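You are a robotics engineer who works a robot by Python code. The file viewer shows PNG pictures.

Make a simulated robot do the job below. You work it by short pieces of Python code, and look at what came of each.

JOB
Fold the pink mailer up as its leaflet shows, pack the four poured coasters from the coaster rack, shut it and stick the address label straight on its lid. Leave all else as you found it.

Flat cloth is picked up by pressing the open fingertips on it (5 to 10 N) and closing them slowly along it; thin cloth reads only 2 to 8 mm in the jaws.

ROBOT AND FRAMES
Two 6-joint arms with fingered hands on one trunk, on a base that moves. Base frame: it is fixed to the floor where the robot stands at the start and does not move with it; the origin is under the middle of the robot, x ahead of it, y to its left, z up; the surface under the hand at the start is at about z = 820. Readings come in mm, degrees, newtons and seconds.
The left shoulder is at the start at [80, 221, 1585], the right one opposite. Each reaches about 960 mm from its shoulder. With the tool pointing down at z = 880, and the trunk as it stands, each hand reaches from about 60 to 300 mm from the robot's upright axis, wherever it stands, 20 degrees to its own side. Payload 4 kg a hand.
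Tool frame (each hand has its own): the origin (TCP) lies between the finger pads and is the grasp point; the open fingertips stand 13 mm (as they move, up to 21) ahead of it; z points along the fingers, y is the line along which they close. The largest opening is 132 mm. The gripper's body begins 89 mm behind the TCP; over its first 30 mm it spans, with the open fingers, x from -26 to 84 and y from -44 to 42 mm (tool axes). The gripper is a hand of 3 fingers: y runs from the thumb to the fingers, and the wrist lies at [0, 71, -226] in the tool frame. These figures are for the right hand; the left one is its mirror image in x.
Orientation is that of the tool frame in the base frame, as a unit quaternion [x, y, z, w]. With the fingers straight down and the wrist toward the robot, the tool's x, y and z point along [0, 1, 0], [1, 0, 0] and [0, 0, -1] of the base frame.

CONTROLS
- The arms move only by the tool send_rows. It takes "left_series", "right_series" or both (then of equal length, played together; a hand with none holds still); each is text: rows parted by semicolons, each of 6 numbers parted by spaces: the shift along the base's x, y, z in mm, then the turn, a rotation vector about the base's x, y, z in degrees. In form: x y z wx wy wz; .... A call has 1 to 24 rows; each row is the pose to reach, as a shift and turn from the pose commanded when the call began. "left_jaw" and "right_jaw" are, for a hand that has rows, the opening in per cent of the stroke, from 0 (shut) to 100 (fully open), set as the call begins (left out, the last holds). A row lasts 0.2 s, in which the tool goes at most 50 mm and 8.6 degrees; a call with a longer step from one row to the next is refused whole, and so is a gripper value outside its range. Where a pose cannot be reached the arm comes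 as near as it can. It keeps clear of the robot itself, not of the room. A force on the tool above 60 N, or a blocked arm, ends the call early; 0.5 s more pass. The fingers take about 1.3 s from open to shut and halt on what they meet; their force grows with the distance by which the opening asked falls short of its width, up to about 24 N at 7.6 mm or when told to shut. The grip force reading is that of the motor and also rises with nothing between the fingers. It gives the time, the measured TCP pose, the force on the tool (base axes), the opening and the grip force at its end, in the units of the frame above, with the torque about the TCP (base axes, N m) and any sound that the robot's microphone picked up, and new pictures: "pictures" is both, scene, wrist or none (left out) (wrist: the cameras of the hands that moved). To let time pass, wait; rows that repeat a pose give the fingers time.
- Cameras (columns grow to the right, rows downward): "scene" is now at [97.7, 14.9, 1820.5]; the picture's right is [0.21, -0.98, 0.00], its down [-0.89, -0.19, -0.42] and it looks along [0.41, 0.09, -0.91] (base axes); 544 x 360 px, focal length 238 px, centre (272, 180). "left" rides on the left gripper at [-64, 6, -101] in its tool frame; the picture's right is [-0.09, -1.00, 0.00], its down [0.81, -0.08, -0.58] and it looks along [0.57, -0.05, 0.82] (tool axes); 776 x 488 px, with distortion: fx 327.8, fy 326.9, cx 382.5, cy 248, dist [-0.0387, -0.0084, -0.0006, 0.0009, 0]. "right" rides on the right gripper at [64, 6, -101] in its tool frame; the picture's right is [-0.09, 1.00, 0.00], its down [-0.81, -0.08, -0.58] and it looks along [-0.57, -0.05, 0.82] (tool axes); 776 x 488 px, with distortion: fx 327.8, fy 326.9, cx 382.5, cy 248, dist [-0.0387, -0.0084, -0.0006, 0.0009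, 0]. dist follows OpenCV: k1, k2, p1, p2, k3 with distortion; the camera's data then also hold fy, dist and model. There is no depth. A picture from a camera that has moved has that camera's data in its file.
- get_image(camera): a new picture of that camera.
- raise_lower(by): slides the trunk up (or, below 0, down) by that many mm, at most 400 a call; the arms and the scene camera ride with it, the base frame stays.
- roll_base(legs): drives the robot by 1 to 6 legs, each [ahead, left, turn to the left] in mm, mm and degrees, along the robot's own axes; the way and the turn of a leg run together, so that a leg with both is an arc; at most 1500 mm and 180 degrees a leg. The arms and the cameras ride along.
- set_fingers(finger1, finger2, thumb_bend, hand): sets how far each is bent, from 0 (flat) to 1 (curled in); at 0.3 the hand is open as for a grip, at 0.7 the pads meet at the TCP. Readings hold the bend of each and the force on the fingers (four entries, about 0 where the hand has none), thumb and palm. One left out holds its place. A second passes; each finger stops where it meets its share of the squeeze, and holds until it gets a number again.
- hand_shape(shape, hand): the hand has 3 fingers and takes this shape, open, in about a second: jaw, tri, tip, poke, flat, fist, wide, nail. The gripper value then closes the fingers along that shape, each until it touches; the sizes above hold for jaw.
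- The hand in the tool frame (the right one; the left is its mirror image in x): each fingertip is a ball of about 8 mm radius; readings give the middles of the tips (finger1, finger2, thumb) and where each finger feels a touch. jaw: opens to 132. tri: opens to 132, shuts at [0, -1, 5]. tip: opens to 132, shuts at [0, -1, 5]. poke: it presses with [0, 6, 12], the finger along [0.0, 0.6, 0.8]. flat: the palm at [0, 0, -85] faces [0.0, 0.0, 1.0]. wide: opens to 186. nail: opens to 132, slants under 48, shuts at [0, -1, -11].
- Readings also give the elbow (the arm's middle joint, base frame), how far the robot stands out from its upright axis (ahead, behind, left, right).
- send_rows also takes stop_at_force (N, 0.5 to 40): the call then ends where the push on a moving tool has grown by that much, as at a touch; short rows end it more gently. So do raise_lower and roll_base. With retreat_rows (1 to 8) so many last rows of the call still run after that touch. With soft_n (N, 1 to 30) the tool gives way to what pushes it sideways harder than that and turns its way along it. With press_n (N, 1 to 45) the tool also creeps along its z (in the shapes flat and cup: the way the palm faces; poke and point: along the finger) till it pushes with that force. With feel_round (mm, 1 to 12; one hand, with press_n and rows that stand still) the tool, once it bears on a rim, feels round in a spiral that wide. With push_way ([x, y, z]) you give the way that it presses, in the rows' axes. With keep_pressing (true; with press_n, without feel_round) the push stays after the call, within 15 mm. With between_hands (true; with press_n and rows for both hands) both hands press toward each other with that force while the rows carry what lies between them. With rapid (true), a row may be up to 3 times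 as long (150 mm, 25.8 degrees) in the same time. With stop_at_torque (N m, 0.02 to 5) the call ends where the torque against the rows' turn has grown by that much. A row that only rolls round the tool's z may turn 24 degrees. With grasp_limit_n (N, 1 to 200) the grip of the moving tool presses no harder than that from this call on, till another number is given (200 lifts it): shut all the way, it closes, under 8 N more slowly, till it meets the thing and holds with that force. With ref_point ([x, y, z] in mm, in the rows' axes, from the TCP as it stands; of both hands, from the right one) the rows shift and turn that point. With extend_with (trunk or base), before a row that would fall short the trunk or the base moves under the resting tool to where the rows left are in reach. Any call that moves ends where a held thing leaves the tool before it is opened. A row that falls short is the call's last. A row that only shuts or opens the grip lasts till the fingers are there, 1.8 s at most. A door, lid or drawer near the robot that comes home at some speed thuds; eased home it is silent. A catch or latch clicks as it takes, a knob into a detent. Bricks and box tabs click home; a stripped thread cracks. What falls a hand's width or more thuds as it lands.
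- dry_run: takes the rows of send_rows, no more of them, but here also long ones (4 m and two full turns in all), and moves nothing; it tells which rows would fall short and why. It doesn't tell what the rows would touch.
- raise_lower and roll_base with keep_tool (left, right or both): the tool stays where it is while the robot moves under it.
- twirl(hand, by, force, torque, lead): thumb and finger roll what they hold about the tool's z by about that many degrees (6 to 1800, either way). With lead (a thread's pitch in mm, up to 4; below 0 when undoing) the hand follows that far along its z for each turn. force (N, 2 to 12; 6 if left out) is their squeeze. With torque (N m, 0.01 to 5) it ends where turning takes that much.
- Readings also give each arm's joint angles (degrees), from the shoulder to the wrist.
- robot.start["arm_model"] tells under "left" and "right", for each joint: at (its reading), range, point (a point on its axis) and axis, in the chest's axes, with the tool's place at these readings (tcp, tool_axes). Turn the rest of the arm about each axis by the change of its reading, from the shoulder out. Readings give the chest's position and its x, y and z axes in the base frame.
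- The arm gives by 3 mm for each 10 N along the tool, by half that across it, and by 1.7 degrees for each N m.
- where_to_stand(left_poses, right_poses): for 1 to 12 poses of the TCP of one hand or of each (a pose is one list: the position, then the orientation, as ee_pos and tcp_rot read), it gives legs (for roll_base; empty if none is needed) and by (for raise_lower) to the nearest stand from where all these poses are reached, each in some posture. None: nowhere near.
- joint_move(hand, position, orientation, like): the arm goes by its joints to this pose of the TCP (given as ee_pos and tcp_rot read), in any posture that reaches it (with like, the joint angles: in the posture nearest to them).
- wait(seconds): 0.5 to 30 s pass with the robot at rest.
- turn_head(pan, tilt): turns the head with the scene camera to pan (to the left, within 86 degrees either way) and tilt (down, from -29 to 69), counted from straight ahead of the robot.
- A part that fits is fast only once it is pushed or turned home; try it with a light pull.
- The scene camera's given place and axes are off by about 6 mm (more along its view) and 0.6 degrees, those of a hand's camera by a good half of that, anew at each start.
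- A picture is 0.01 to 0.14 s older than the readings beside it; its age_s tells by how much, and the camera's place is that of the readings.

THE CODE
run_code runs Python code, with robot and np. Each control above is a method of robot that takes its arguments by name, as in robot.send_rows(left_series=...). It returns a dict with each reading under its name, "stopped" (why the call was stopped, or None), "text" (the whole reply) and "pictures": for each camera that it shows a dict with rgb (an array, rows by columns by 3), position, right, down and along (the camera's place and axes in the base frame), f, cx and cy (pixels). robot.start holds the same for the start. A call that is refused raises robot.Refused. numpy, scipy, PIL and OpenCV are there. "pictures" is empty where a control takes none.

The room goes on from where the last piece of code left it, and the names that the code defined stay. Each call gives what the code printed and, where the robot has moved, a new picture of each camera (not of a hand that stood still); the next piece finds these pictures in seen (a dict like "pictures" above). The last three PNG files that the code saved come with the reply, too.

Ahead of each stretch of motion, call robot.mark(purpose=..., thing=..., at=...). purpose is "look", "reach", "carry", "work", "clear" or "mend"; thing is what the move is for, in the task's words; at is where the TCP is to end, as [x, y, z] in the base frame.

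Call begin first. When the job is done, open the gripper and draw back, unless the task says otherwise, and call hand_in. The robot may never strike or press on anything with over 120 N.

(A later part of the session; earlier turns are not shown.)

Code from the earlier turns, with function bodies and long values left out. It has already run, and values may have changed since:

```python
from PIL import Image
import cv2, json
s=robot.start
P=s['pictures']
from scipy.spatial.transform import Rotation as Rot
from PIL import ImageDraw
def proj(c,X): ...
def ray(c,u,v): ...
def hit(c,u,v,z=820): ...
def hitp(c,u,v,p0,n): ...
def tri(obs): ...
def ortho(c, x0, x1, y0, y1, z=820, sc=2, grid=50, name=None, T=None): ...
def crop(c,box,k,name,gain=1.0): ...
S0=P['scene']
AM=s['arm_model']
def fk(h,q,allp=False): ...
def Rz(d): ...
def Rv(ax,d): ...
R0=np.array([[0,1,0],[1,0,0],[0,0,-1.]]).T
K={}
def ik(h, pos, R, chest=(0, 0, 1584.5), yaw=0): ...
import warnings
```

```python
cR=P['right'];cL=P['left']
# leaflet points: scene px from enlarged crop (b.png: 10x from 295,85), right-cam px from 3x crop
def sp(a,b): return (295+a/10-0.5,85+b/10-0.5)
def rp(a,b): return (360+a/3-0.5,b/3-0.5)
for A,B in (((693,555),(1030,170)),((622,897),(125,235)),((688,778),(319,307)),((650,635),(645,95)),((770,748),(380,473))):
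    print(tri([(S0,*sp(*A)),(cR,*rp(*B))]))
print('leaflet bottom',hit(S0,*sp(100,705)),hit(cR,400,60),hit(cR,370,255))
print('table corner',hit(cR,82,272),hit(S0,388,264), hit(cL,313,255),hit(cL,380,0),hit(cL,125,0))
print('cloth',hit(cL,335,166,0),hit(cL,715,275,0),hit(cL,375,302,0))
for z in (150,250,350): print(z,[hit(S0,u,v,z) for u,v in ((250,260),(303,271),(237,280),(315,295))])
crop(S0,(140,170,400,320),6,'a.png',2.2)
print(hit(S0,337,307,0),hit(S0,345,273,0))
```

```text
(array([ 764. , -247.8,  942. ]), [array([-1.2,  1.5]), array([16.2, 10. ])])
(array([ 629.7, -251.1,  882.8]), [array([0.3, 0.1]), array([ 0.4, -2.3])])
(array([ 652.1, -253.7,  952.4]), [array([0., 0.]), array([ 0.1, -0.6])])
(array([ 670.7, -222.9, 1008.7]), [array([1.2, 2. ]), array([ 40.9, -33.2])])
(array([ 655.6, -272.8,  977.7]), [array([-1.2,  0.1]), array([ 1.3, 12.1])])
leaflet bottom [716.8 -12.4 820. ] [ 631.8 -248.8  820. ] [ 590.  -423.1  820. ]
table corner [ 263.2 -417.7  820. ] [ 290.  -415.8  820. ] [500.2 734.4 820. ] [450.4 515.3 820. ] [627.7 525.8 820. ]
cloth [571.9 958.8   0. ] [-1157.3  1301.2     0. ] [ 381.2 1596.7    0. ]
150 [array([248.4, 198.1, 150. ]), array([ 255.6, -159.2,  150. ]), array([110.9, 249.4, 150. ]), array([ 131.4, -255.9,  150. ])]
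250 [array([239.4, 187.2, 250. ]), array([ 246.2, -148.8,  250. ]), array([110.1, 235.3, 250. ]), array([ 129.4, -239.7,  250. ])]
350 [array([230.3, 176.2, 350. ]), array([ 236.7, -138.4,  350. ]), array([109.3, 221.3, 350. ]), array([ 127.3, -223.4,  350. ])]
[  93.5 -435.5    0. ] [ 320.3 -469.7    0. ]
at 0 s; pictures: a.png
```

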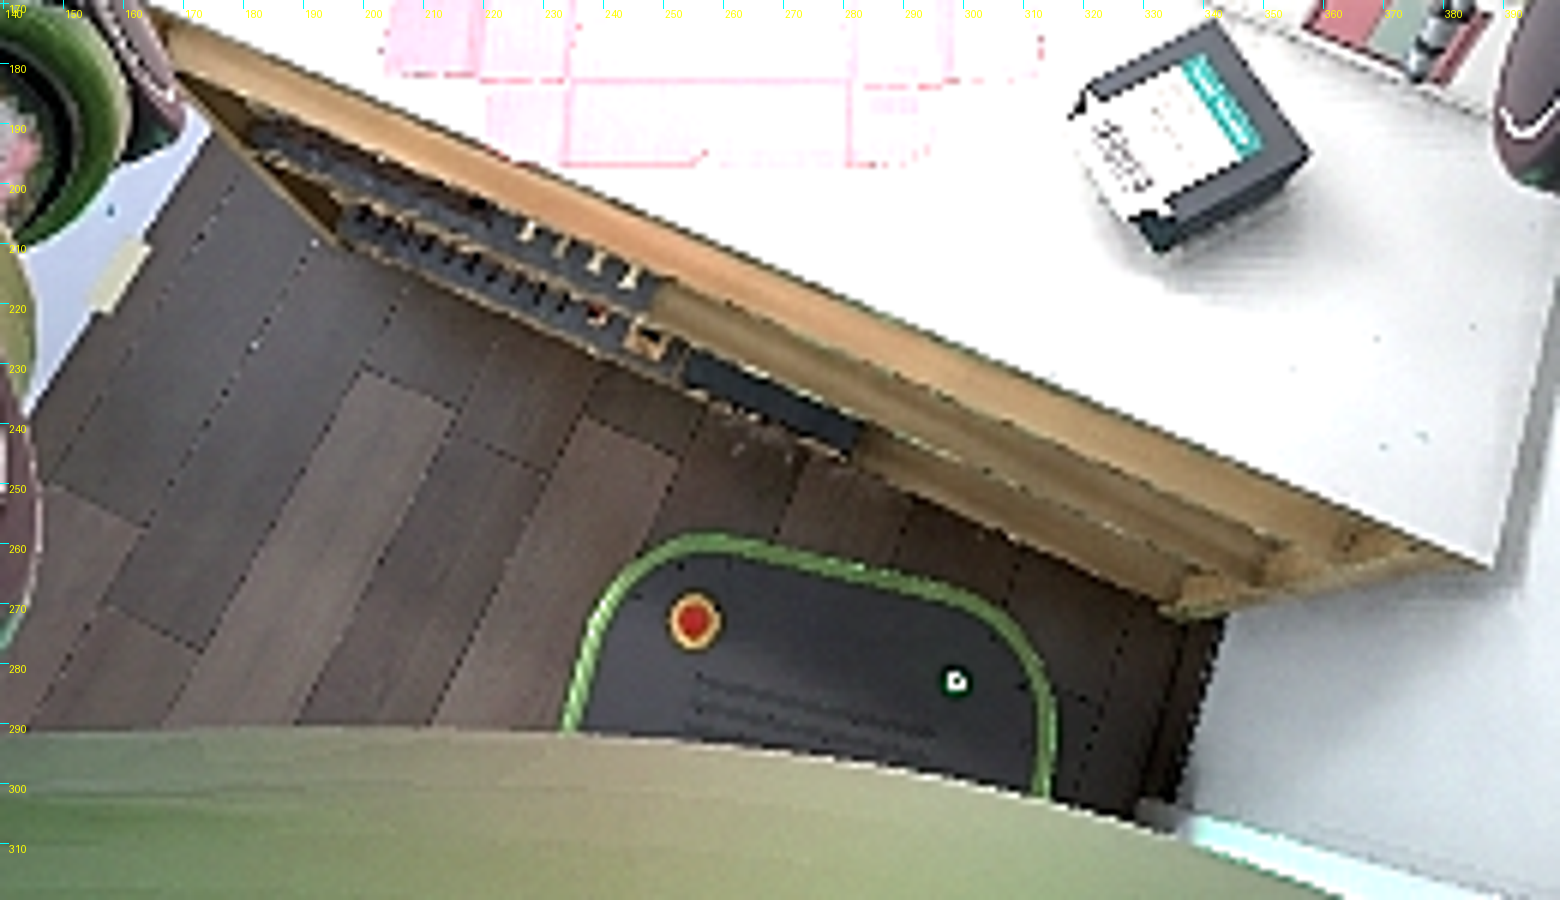

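```python
def toolcam(c,r,h):
    R=Rot.from_quat(r[h+'_tcp_rot']).as_matrix();p=np.array(r[h+'_ee_pos'])
    d=dict(c);d['position']=R.T@(c['position']-p)
    for k in('right','down','along'): d[k]=R.T@c[k]
    return d
tc=toolcam(cR,s,'right');print(tc['position'])
for x in (20,23):
    print([hitp(tc,u,v,[x,0,0],[1,0,0]) for u,v in ((619,192),(656,264))])
for x in (8,11): print([hitp(tc,u,v,[x,0,0],[1,0,0]) for u,v in ((168,268),(120,342))])
print([proj(tc,t) for t in s['right_fingertips']])
def ori(az,tilt=0,side=0):
    # az: heading of thumb->fingers; tilt: fingers point toward that heading; side: lean about that heading
    return Rz(az)@Rv([1,0,0],side)@Rv([0,-1,0],tilt)@R0
MC=np.array([588,190,820.]);MA=12.2
def Wp(p): return MC+Rz(MA)@np.array(p,float)
def WR(R): return Rz(MA)@R
tests=[('right',(-140,-50,10),ori(0,20)),('right',(-140,-50,10),ori(0,45)),('right',(-30,-50,60),ori(0,45)),
('right',(0,-250,10),ori(90,15)),('right',(0,-250,10),ori(90,45)),('right',(0,-105,40),ori(90,0)),('right',(0,-105,40),ori(90,-20)),('right',(220,-160,10),ori(90,30)),('right',(100,-165,10),ori(90,30)),('right',(68,0,240),ori(0,60)),
('left',(0,250,10),ori(-90,15)),('left',(0,250,10),ori(-90,45)),('left',(0,105,40),ori(-90,0)),('left',(0,105,40),ori(-90,-20)),('left',(220,160,10),ori(-90,30)),('left',(10,70,10),ori(-90,25)),('left',(300,380,90),ori(-23,45))]
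for st in ((0,0,0,1400),(70,140,4,1480),(70,140,4,1400),(70,140,4,1320),(60,100,8,1400),(90,190,0,1400)):
    out=[]
    for h,p,R in tests:
        o=ik(h,Wp(p),WR(R),(st[0],st[1],st[3]),st[2]);out.append(int([m for q,m in o if q[5]<=0][0]) if o else None)
    print(st,out)
```

```text
[  64.1    4.1 -101.6]
[array([ 20. ,  65.8, -20.7]), array([ 20. ,  55.2, -51.7])]
[array([ 23. ,  61.6, -26.2]), array([ 23. ,  51.7, -55.1])]
[array([  8. , -67.6, -23.7]), array([  8. , -64.2, -52.6])]
[array([ 11. , -63.7, -27.9]), array([ 11. , -60.5, -55.2])]
[array([592. , 179.6]), array([576.2, 236.8]), array([198.3, 241.7])]
(0, 0, 0, 1400) [0, 21, 18, 25, 32, 20, None, None, None, 16, 23, 23, 9, 6, None, 17, None]
(70, 140, 4, 1480) [6, 35, 25, 32, 36, 16, 11, None, 27, 17, 24, 30, 7, 0, None, 22, None]
(70, 140, 4, 1400) [-7, 22, 12, 20, 20, 6, 2, None, 27, 4, 12, 16, -3, -8, 18, 9, 29]
(70, 140, 4, 1320) [-20, 8, -1, 8, 7, -2, -3, None, 13, -8, 0, 3, -12, -14, 21, -2, 15]
(60, 100, 8, 1400) [-6, 21, 12, 18, 20, 4, 1, None, 26, 4, 15, 17, 0, -3, None, 11, None]
(90, 190, 0, 1400) [-7, 23, 12, 22, 20, 7, 5, None, 26, 3, 8, 15, -8, -13, 27, 6, 20]
at 0 s; pictures: none, as the robot has not moved
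```

```python
from scipy.spatial.transform import Slerp
last=dict(s);CMD={};LOG=[];PICS={}
def meas(h,r=None):
    r=r or last;return np.array(r[h+'_ee_pos'],float),Rot.from_quat(r[h+'_tcp_rot']).as_matrix()
def sync(h=None):
    for k in ([h] if h else ['left','right']): CMD[k]=meas(k)
sync()
def upd(r):
    global last
    last={**last,**r};LOG.append({k:v for k,v in r.items() if k!='pictures'});return r
def show(r=None,hs=('left','right')):
    r=r or last
    print('t',r.get('clock'),'stopped:',r.get('stopped'))
    for h in hs:
        if h+'_ee_pos' not in r: continue
        p,R=meas(h,r);tips=[p+R@np.array(t) for t in r[h+'_fingertips']]
        print(' ',h,'W',p,'M',Mp(p),'err',p-CMD[h][0],'%.1fdeg'%np.degrees(Rot.from_matrix(R@CMD[h][1].T).magnitude()),'F',Rz(-MA)@np.array(r[h+'_force']),'open',r[h+'_opening'],'grip',r[h+'_grip_force'],r[h+'_finger forces'])
        print('     tipsM',[Mp(t) for t in tips],'q',np.round(r[h+'_joint angles']))
    ex=[l for l in r['text'].split('\n') if not l.startswith(('left_','right_','clock','trunk','robot x','stands','chest','head'))]
    if ex: print('  ',ex)
def Mp(p): return Rz(-MA)@(np.array(p,float)-MC)
def seg(a,b,n,ease=True):
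    t=np.arange(1,n+1)/n
    if ease: t=0.5*t+0.5*(1-np.cos(np.pi*t))/2
    sl=Slerp([0,1],Rot.from_matrix([a[1],b[1]]))
    return [(a[0]+(b[0]-a[0])*x,sl(min(x,1)).as_matrix()) for x in t]
def dist(a,b): return np.linalg.norm(a[0]-b[0]),np.degrees(Rot.from_matrix(b[1]@a[1].T).magnitude())
def resample(start,wps,n=None,v=40,w=7,ease=True):
    pts=[start]+[(np.array(p,float),R) for p,R in wps]
    c=np.array([max(dist(a,b)[0]/v,dist(a,b)[1]/w,1e-6) for a,b in zip(pts[:-1],pts[1:])]);C=np.r_[0,np.cumsum(c)]
    if n is None: n=max(1,int(np.ceil(C[-1]*(1.1 if ease else 1))))
    t=np.arange(1,n+1)/n
    if ease: t=0.55*t+0.45*(1-np.cos(np.pi*t))/2
    out=[]
    for x in t*C[-1]:
        i=min(max(np.searchsorted(C,x-1e-9)-1,0),len(c)-1);f=np.clip((x-C[i])/c[i],0,1)
        a,b=pts[i],pts[i+1]
        out.append((a[0]+(b[0]-a[0])*f,Rot.from_rotvec(Rot.from_matrix(b[1]@a[1].T).as_rotvec()*f).as_matrix()@a[1]))
    return out
def rows(start,ps):
    return '; '.join(' '.join('%.2f'%x for x in np.r_[p-start[0],np.degrees(Rot.from_matrix(R@start[1].T).as_rotvec())]) for p,R in ps)
def plan(L=None,R=None,n=None,hold=0,**k):
    d={h:w for h,w in (('left',L),('right',R)) if w is not None}
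    if n is None: n=max(len(resample(CMD[h],w,**k)) for h,w in d.items())
    o={h:resample(CMD[h],w,n=n,**k) for h,w in d.items()}
    return {h:p+[p[-1]]*hold for h,p in o.items()}
def dry(pl):
    n=len(next(iter(pl.values())));st=int(np.ceil(n/24))
    r=robot.dry_run(**{h+'_series':rows(CMD[h],p[::-1][::st][::-1]) for h,p in pl.items()});print(r['text']);return r
def play(pl,lj=None,rj=None,verbose=True,**kw):
    n=len(next(iter(pl.values())));nc=int(np.ceil(n/24));per=int(np.ceil(n/nc))
    for i in range(0,n,per):
        a={h+'_series':rows(CMD[h],p[i:i+per]) for h,p in pl.items()}
        if i==0:
            if lj is not None:a['left_jaw']=lj
            if rj is not None:a['right_jaw']=rj
        r=upd(robot.send_rows(**a,**kw))
        for h,p in pl.items():
            CMD[h]=p[i:i+per][-1]
        if r['stopped'] or 'press_n' in kw or 'soft_n' in kw:
            for h in pl: sync(h)
        if r['stopped']: break
    if verbose: show(r,tuple(pl))
    return r
def MP(p,R): return (Wp(p),WR(R))
def margins(pl,chest=None,yaw=None):
    chest=last['chest position'] if chest is None else chest
    ca=np.array(last['chest axes'][0]);yaw=np.degrees(np.arctan2(ca[1],ca[0])) if yaw is None else yaw
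    for h,ps in pl.items():
        o=[ik(h,p,R,chest,yaw) for p,R in ps]
        print(h,[int([m for q,m in x if q[5]<=0][0]) if x else None for x in o])
# poses wanted after the base and trunk moves, brought back to the present stance
B=np.array([63,134,-100.]);BH=6.0
def back(P_): return (Rz(-BH)@(P_[0]-B),Rz(-BH)@P_[1])
Lp=back(MP((0,85,130),ori(-90,28)));Rp=back(MP((-165,-65,120),ori(0,30)))
print(Lp[0],Rp[0])
pl=plan(L=[Lp],R=[Rp]);print(len(pl['left']));margins(pl);dry(pl)
d=np.array([-127,-411,0.]);print('leaflet top left',hitp(S0,*sp(322,80),[717,-12,820],d))
```

```text
[ 518.8   85.3 1050. ] [ 371.   -81.6 1040. ]
15
left [0, -1, -2, -3, -4, -4, -4, -3, -2, -1, 0, 1, 2, 4, 5]
right [-3, -6, -9, -11, -12, -12, -12, -11, -10, -8, -7, -5, -3, -1, 0]
left hand would fall short: row 1, 2, 3, 4, 5, 6, 7, 8, 9, 10, 11, 12, 13, 14, 15 (row 1: joint 5 at its end (1 is at the shoulder); short by 8.0 mm and 1.0 degrees; another posture of the arm reaches the last pose; with extend_with the robot looks for a place from which the rows are in reach)
right hand would fall short: row 1, 2, 3, 4, 5, 6, 7, 8, 9, 10, 11, 12, 13, 14, 15 (row 1: joint 5 at its end (1 is at the shoulder); short by 13.0 mm and 1.0 degrees; another posture of the arm reaches the last pose; with extend_with the robot looks for a place from which the rows are in reach)
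left fingertips at the last pose, as now bent (base frame): [[514.0, 17.0, 1081.0], [538.0, 19.0, 1082.0], [511.0, 149.0, 1012.0]]
right fingertips at the last pose, as now bent (base frame): [[433.0, -64.0, 1075.0], [436.0, -87.0, 1075.0], [306.0, -89.0, 1001.0]]
leaflet top left [ 820.6  -44.  1128.9]
at 0 s; pictures: scene
```

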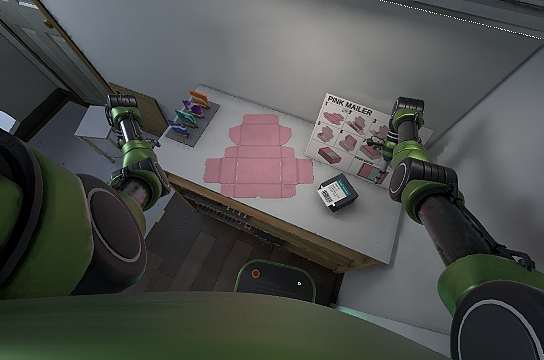

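```python
def chestpose():
    ca=np.array(last['chest axes'][0]);return np.array(last['chest position']),np.degrees(np.arctan2(ca[1],ca[0]))
def qof(h,P_):
    c,y=chestpose();o=ik(h,P_[0],P_[1],c,y);ref=np.array(last[h+'_joint angles'])
    o=[q for q,m in o if np.sign(q[5])==np.sign(ref[5])];return o[0]
def jpath(h,P_,start=None,n=30,bulge=0):
    c,y=chestpose();a=start or CMD[h];q0=qof(h,a);q1=qof(h,P_)
    def F(q):
        p,R=fk(h,q);return c+Rz(y)@p,Rz(y)@R
    f0,f1=F(q0),F(q1);out=[]
    e0=Rot.from_matrix(a[1]@f0[1].T).as_rotvec();e1=Rot.from_matrix(P_[1]@f1[1].T).as_rotvec()
    for t in np.arange(1,n+1)/n:
        q=q0+(q1-q0)*t;q[5]+=bulge*np.sin(np.pi*t)
        p,R=F(q);out.append((p+(a[0]-f0[0])*(1-t)+(P_[0]-f1[0])*t,Rot.from_rotvec(e0*(1-t)+e1*t).as_matrix()@R))
    return out
B=np.array([63,134,-85.])
Lp=back(MP((0,85,115),ori(-90,33)));Rp=back(MP((-170,-65,115),ori(0,42)))
pl=plan(L=jpath('left',Lp,bulge=6),R=jpath('right',Rp,bulge=6));print(len(pl['left']));margins(pl);dry(pl)
for a,b in zip(pl['left'],pl['right']): print(a[0],b[0],b[0]+b[1]@[0,82,13])
```

```text
16
left [2, 3, 5, 6, 8, 10, 11, 12, 13, 13, 13, 13, 13, 13, 12, 12]
right [3, 4, 6, 8, 11, 13, 15, 16, 17, 18, 18, 19, 19, 19, 19, 18]
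every row is in reach
left fingertips at the last pose, as now bent (base frame): [[513.0, 19.0, 1057.0], [537.0, 22.0, 1057.0], [512.0, 145.0, 977.0]]
right fingertips at the last pose, as now bent (base frame): [[420.0, -65.0, 1068.0], [423.0, -89.0, 1068.0], [311.0, -89.0, 968.0]]
[458.1 578.4 989.9] [ 618.5 -275.8  980.6] [ 701.  -275.2  970.5]
[477.  559.6 987.8] [ 619.5 -260.   968.7] [ 702.2 -258.6  962.7]
[497.8 536.2 986. ] [ 618.7 -240.7  956.1] [ 701.6 -238.3  955. ]
[519.2 508.1 984.8] [ 614.6 -218.   944. ] [ 697.4 -214.3  948.7]
[539.8 475.1 984.4] [ 605.6 -192.7  934.1] [ 687.8 -187.7  945.2]
[557.9 437.7 984.9] [ 590.8 -166.6  927.9] [ 671.8 -160.5  945.5]
[572.3 396.7 986.5] [ 570.  -142.4  926.7] [ 649.3 -135.3  950.3]
[581.9 353.4 988.9] [ 544.7 -121.8  930.1] [ 622.3 -114.2  958.8]
[586.  309.3 992.1] [ 517.  -106.   937.4] [592.9 -97.9 970.2]
[584.6 266.1 995.9] [488.9 -94.6 947.5] [563.2 -86.4 983.6]
[ 578.5  225.2 1000. ] [461.6 -87.1 959.5] [534.6 -78.9 998.2]
[ 568.7  187.8 1004.4] [436.4 -82.9 972.5] [ 508.4  -74.8 1013.2]
[ 556.5  154.9 1008.7] [414.  -81.  985.7] [ 485.  -73. 1028.]
[ 543.4  126.8 1012.9] [394.7 -80.6 998.4] [ 465.   -72.8 1041.9]
[ 530.4  103.7 1016.7] [ 378.7  -81.2 1010. ] [ 448.4  -73.5 1054.5]
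[ 518.8   85.3 1020. ] [ 366.   -82.2 1020. ] [ 435.2  -74.6 1065.2]
at 0 s; pictures: scene
```

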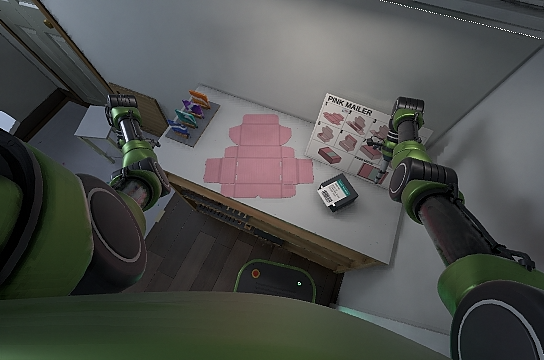

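```python
def linedir(c,segs):
    N=np.array([np.cross(ray(c,*a),ray(c,*b)) for a,b in segs]);N/=np.linalg.norm(N,axis=1)[:,None]
    return np.linalg.svd(N)[2][-1]
up=linedir(cR,[(rp(25,765),rp(525,1385)),(rp(298,612),rp(600,832)),(rp(473,22),rp(1135,128)),(rp(125,235),rp(319,307))])
ho=linedir(cR,[(rp(25,765),rp(148,10)),(rp(473,22),rp(190,940)),(rp(1135,128),rp(440,1235))])
print(np.round(up*100),np.round(ho*100),up@ho)
up*=np.sign(up[2]);nl=np.cross(up,ho);nl/=np.linalg.norm(nl);nl*=-np.sign(nl[0]);LP0=hit(cR,370,255)
print('normal',np.round(nl*100),'finger clearance',(np.array([699,-288,980])-LP0)@nl,(np.array([617,-288,991])+[115,0,226]-LP0)@nl)
w1=(np.array([560,-262,985.]),Rv([0,-1,0],12)@R0);w2=(np.array([450,-170,1000.]),Rz(3)@Rv([0,-1,0],32)@R0)
pl=plan(L=jpath('left',Lp,bulge=6),R=[w1,w2,Rp]);margins(pl);dry(pl)
```

```text
[ 48. -12.  87.] [24. 97. -2.] -0.012712591684476403
normal [-84.  22.  50.] finger clearance 17.91394521833134 108.02696461578527
left [2, 3, 5, 6, 8, 10, 11, 12, 13, 13, 13, 13, 13, 13, 12, 12]
right [-2, -5, -5, -5, -4, -3, -1, 1, 4, 7, 10, 12, 14, 16, 17, 18]
right hand would fall short: row 1, 2, 3, 4, 5, 6, 7, 8, 9, 10, 11, 12, 13, 14, 15, 16 (row 1: joint 5 at its end (1 is at the shoulder); short by 11.0 mm and 2.0 degrees; another posture of the arm reaches the last pose; with extend_with the robot looks for a place from which the rows are in reach)
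left fingertips at the last pose, as now bent (base frame): [[513.0, 19.0, 1057.0], [537.0, 22.0, 1057.0], [512.0, 145.0, 977.0]]
right fingertips at the last pose, as now bent (base frame): [[420.0, -65.0, 1068.0], [423.0, -89.0, 1068.0], [311.0, -89.0, 968.0]]
at 0 s; pictures: scene
```

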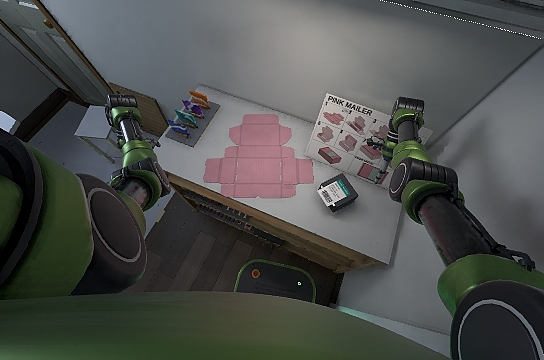

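```python
w1=(np.array([600,-272,972.]),Rv([0,-1,0],12)@R0);w2=(np.array([545,-225,968.]),Rz(4)@Rv([0,-1,0],27)@R0);w3=(np.array([460,-150,992.]),Rz(6)@Rv([0,-1,0],39)@R0)
pl=plan(L=jpath('left',Lp,bulge=6),R=[w1,w2,w3,Rp]);margins(pl);dry(pl)
print([int((p+R@[0,82,13]-LP0)@nl) for p,R in pl['right']]);print([(p+R@[0,-80,13]).round() for p,R in pl['right']])
```

```text
left [2, 3, 5, 6, 8, 10, 11, 12, 13, 13, 13, 13, 13, 13, 12, 12]
right [0, 0, 0, 1, 2, 5, 8, 10, 12, 15, 17, 17, 18, 18, 18, 18]
right hand would fall short: row 1, 2, 3, 4, 5, 6, 7, 8, 9, 10, 11, 12, 13, 14, 15, 16 (row 1: joint 5 at its end (1 is at the shoulder); short by 5.0 mm and 2.0 degrees; another posture of the arm reaches the last pose; with extend_with the robot looks for a place from which the rows are in reach)
left fingertips at the last pose, as now bent (base frame): [[513.0, 19.0, 1057.0], [537.0, 22.0, 1057.0], [512.0, 145.0, 977.0]]
right fingertips at the last pose, as now bent (base frame): [[420.0, -65.0, 1068.0], [423.0, -89.0, 1068.0], [311.0, -89.0, 968.0]]
[20, 24, 29, 41, 62, 84, 110, 140, 170, 200, 228, 253, 276, 297, 314, 328]
[array([ 534., -285.,  970.]), array([ 530., -280.,  961.]), array([ 527., -275.,  950.]), array([ 519., -267.,  940.]), array([ 505., -254.,  933.]), array([ 491., -240.,  926.]), array([ 475., -225.,  921.]), array([ 455., -205.,  924.]), array([ 436., -185.,  927.]), array([ 417., -166.,  930.]), array([ 397., -149.,  934.]), array([ 376., -133.,  940.]), array([ 358., -119.,  945.]), array([ 341., -107.,  950.]), array([327., -96., 954.]), array([316., -88., 957.])]
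at 0 s; pictures: scene
```

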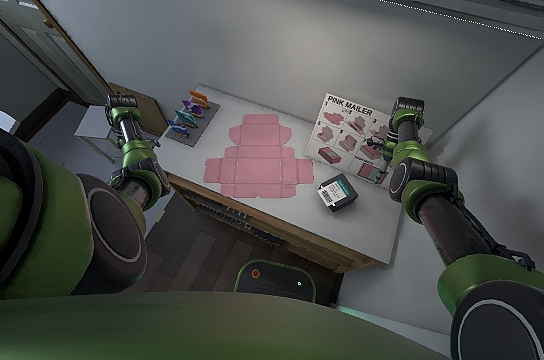

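```python
w1=(np.array([607,-272,966.]),Rv([0,-1,0],12)@R0);w2=(np.array([555,-228,966.]),Rz(4)@Rv([0,-1,0],28)@R0);w3=(np.array([465,-150,992.]),Rz(6)@Rv([0,-1,0],39)@R0)
pl=plan(L=jpath('left',Lp,bulge=6),R=[w1,w2,w3,Rp]);margins(pl);d=dry(pl)
if 'every row is in reach' in d['text']:
    robot.mark(purpose='reach',thing='pink mailer',at=list(Rp[0]))
    r=play(pl,lj=0,rj=30)
```

```text
left [2, 3, 5, 6, 8, 10, 11, 12, 13, 13, 13, 13, 13, 13, 12, 12]
right [0, 0, 2, 3, 4, 7, 10, 11, 13, 15, 17, 17, 18, 18, 18, 18]
every row is in reach
left fingertips at the last pose, as now bent (base frame): [[513.0, 19.0, 1057.0], [537.0, 22.0, 1057.0], [512.0, 145.0, 977.0]]
right fingertips at the last pose, as now bent (base frame): [[420.0, -65.0, 1068.0], [423.0, -89.0, 1068.0], [311.0, -89.0, 968.0]]
t 4.7 stopped: None
  left W [ 519.3   83.5 1020.9] M [-89.7 -89.6 200.9] err [ 0.5 -1.8  0.9] 0.5deg F [ 0.7  0.6 -0.1] open 1.7 grip 0.0 [0.1, 0.0, 0.0, 0.0, 0.0, 0.0]
     tipsM [array([-102.9, -100.7,  202.1]), array([ -79. , -102.8,  201.6]), array([-89.1, -85.2, 191. ])] q [ -10.    9.    0.   92.   -6. -103.  -76.]
  right W [ 362.6  -83.7 1024. ] M [-278.1 -219.9  204. ] err [-3.4 -1.5  4. ] 0.3deg F [-0.3 -0.1  0. ] open 38.9 grip 0.3 [0.0, 0.0, 0.1, 0.0, 0.1, 0.0]
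     tipsM [array([-253.3, -210.2,  218.9]), array([-255.6, -234.1,  218.7]), array([-297.1, -218. ,  181.5])] q [-34. -24.   0. 123.  -1. -96.  28.]
   ["left joints allow a turn about the tool's z of: [90.0, -20.0]", "right joints allow a turn about the tool's z of: [130.0, -210.0]"]
at 5 s; pictures: scene, right, left
```

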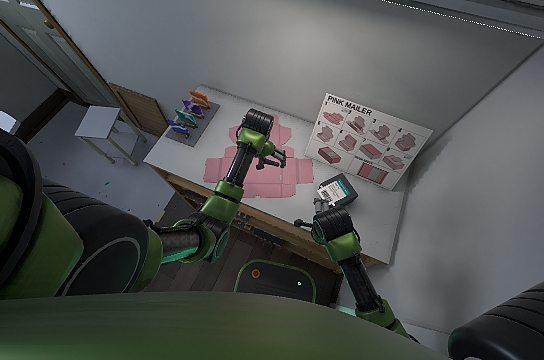

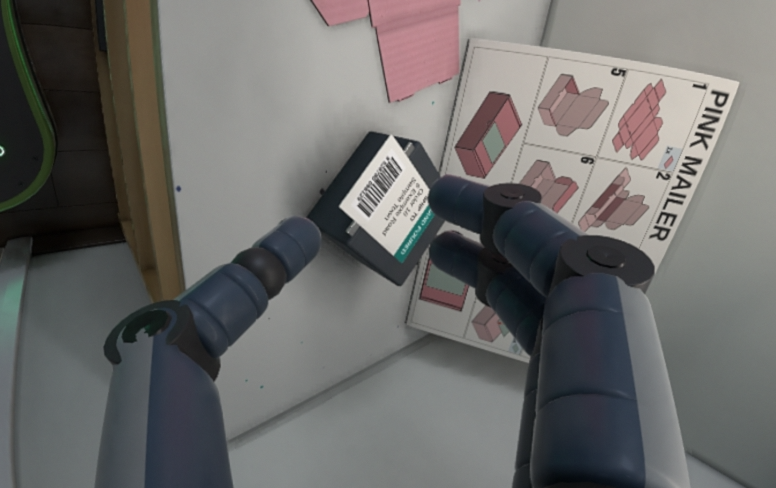

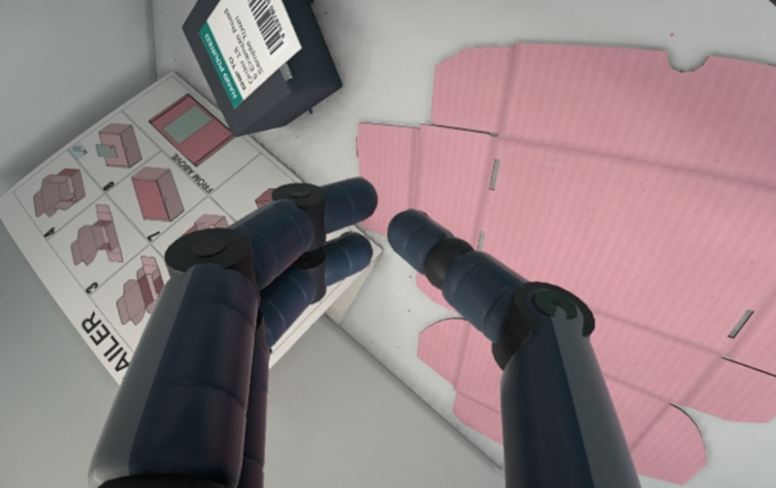

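```python
PICS['a']=dict(seen)
A=PICS['a']
# leaflet corners
cs={}
for n_,o in dict(BL=[(A['right'],469,39),(A['left'],383,252)],BR=[(A['right'],406,327),(A['left'],173,71),(cR,369,255)],TL=[(A['right'],741,81),(A['scene'],326.7,92.5)],TR=[(A['left'],0,200),(A['scene'],433.5,129.5)]).items():
    X,e=tri(o);cs[n_]=X;print(n_,X,e)
ex=(cs['BR']-cs['BL']);ex/=np.linalg.norm(ex);ey=cs['TL']-cs['BL'];ey-=ex*(ey@ex);ey/=np.linalg.norm(ey)
def leaf(c,name,sc=3):
    U,V=np.meshgrid(np.arange(-15,470,1/sc),np.arange(340,-15,-1/sc));W=cs['BL']+U[...,None]*ex+V[...,None]*ey
    uv=proj(c,W).astype(np.float32);o=cv2.remap(c['rgb'],uv[...,0],uv[...,1],cv2.INTER_CUBIC)
    Image.fromarray(np.clip(o*1.4,0,255).astype(np.uint8)).save(name)
leaf(A['right'],'a.png');leaf(A['left'],'b.png');leaf(A['scene'],'c.png',2)
```

```text
BL [705.3 -10.1 812. ] [array([1.9, 1.3]), array([ 2.1, -1. ])]
BR [ 590.9 -423.2  822.3] [array([ 0.8, -2. ]), array([-0.9, -3.2]), array([1.7, 1.3])]
TL [ 867.3  -46.2 1083.9] [array([-0.7,  2.5]), array([-0.7, -0.1])]
TR [ 755.6 -468.7 1081. ] [array([-0.8,  8.2]), array([0.4, 2.9])]
at 5 s; pictures: a.png, b.png, c.png
```

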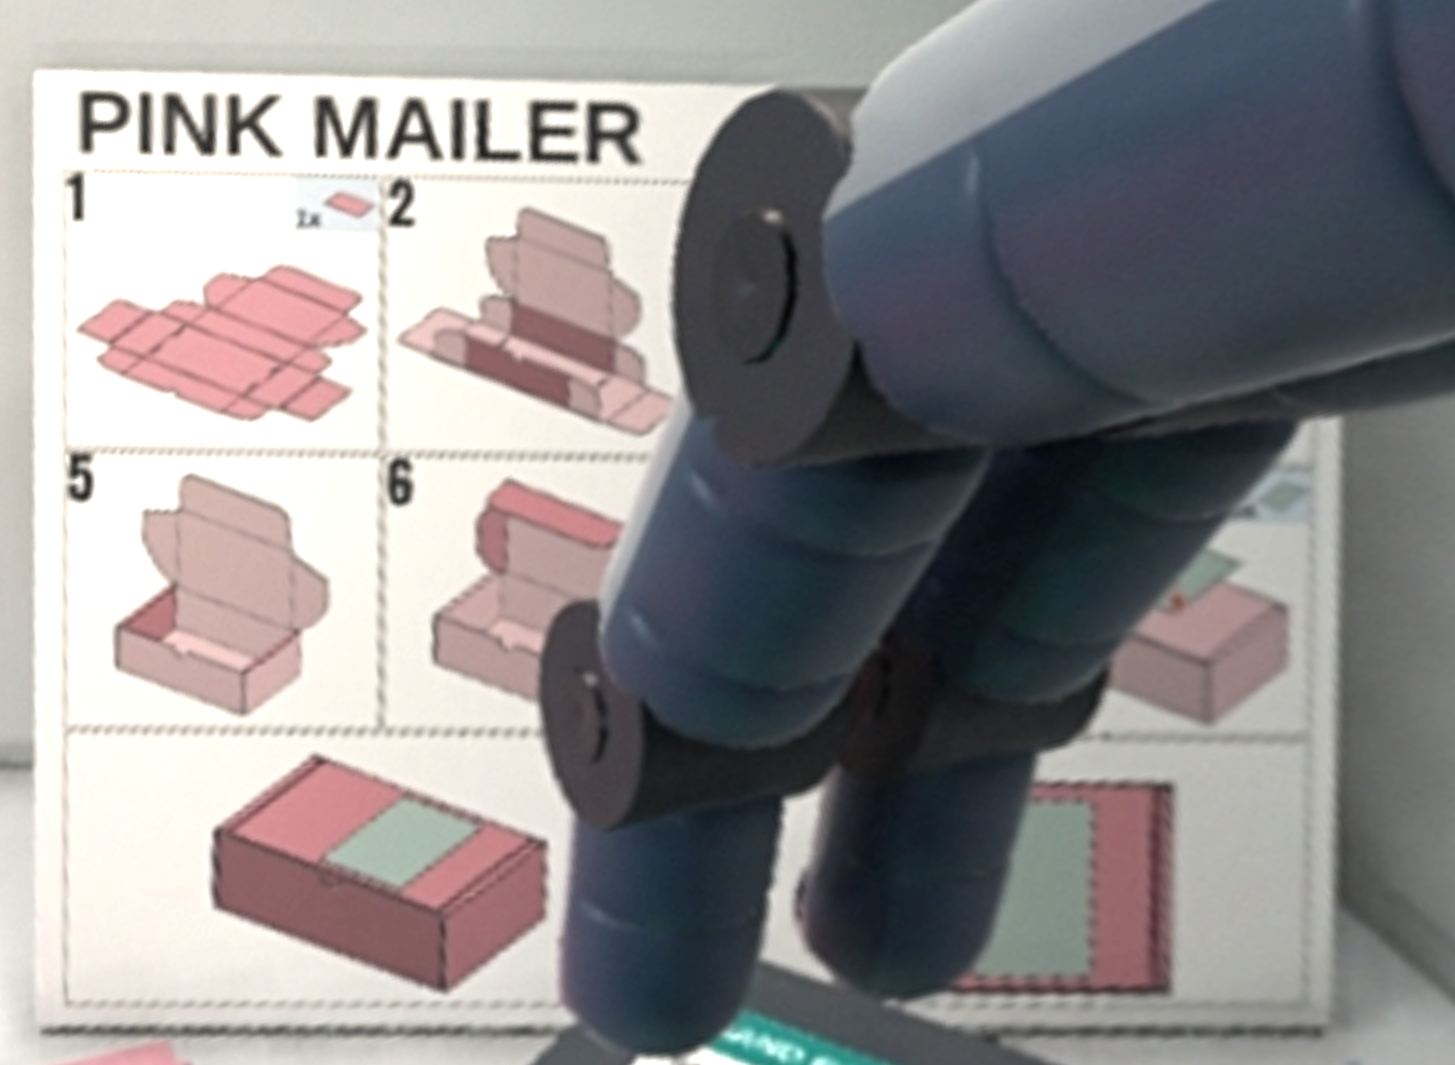

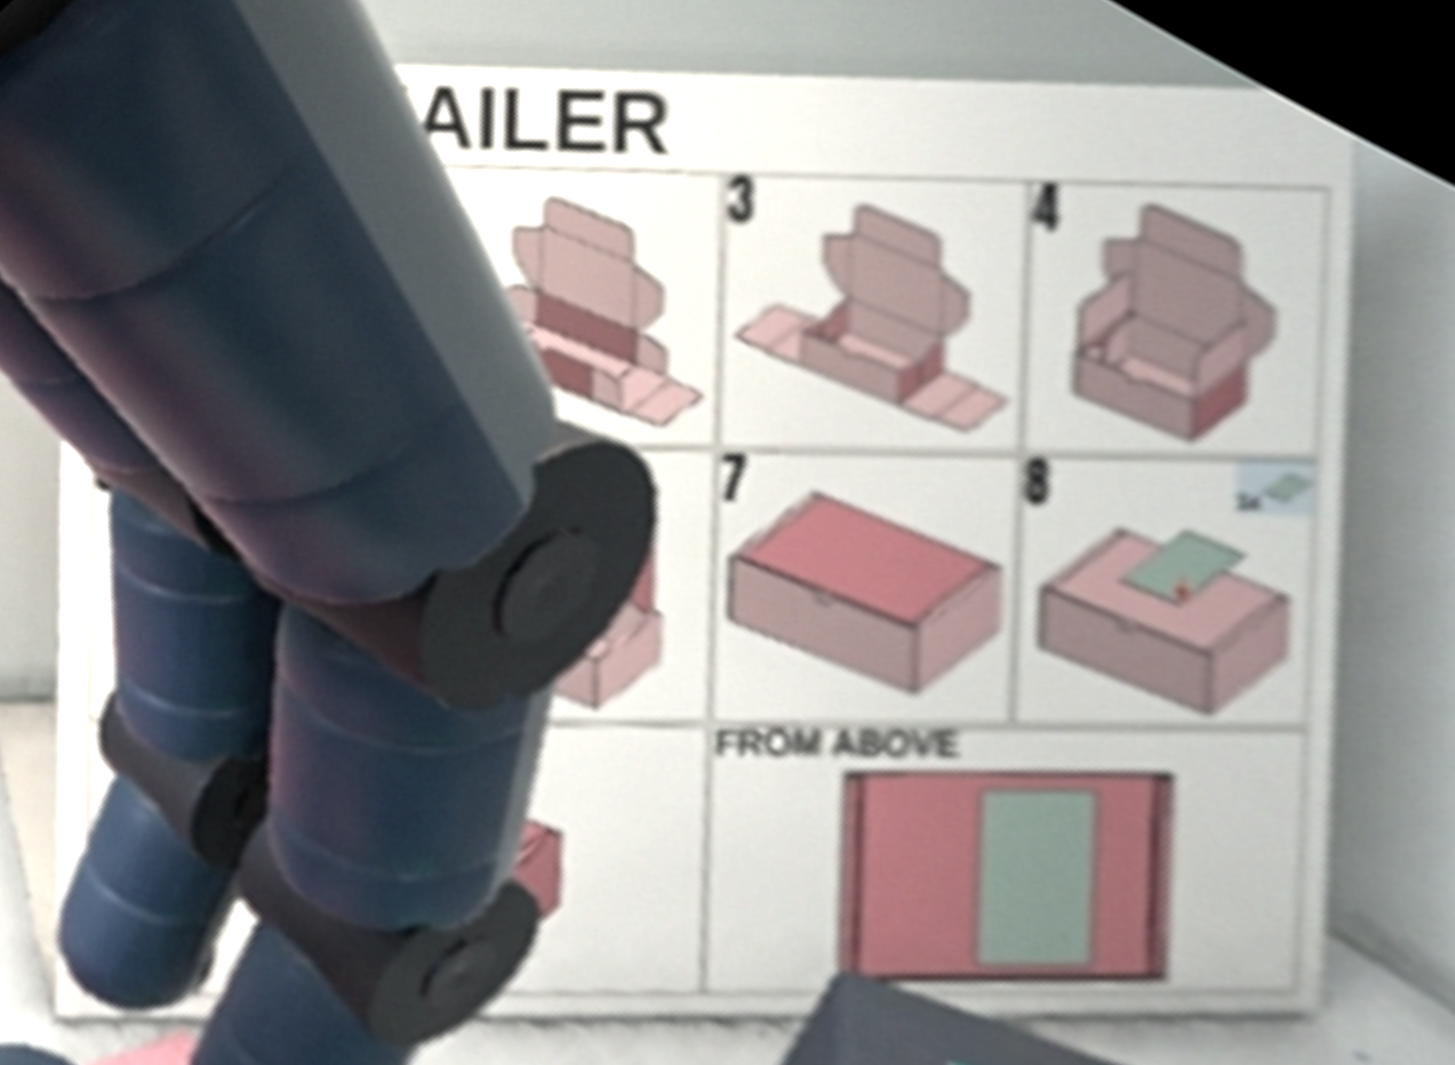

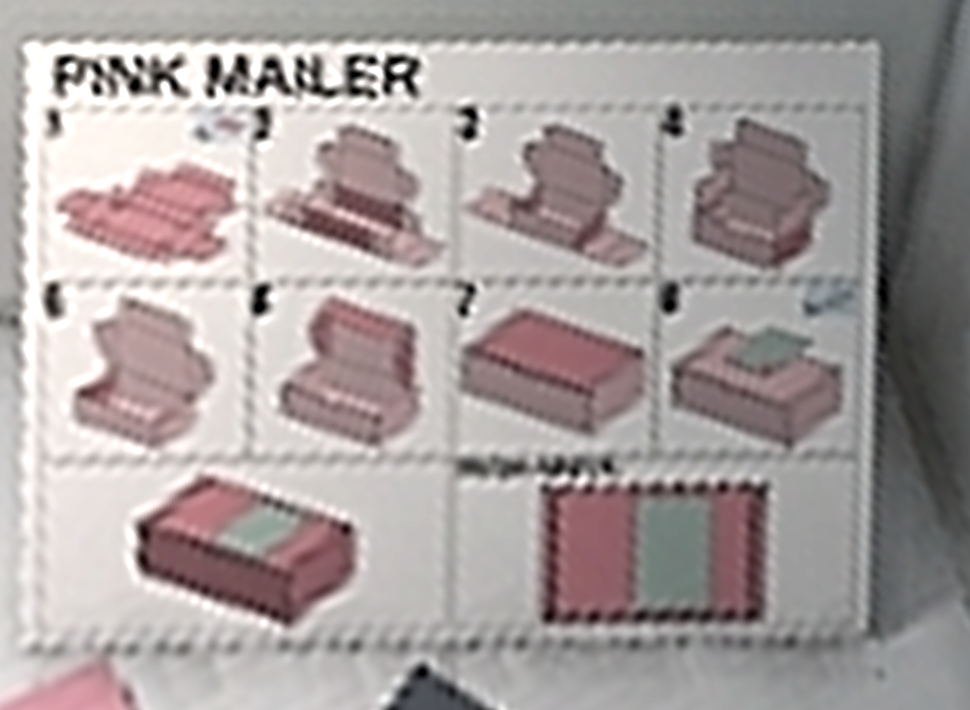

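```python
def TM(W): return MC+ (W-[0,0,0])@Rz(MA).T
def orthoM(c,x0,x1,y0,y1,z=0,sc=2,grid=50,name='a.png',gain=1.0):
    d=dict(c);d['rgb']=np.clip(c['rgb']*gain,0,255).astype(np.uint8)
    return ortho(d,x0,x1,y0,y1,z=z,sc=sc,grid=grid,name=name,T=TM)
orthoM(A['left'],-160,350,-280,200,z=1,sc=3,name='a.png')
crop(A['right'],(290,0,480,300),5,'b.png',1.2)
crop(A['left'],(160,0,520,260),4,'c.png',1.2)
```

```text
at 5 s; pictures: a.png, b.png, c.png
```

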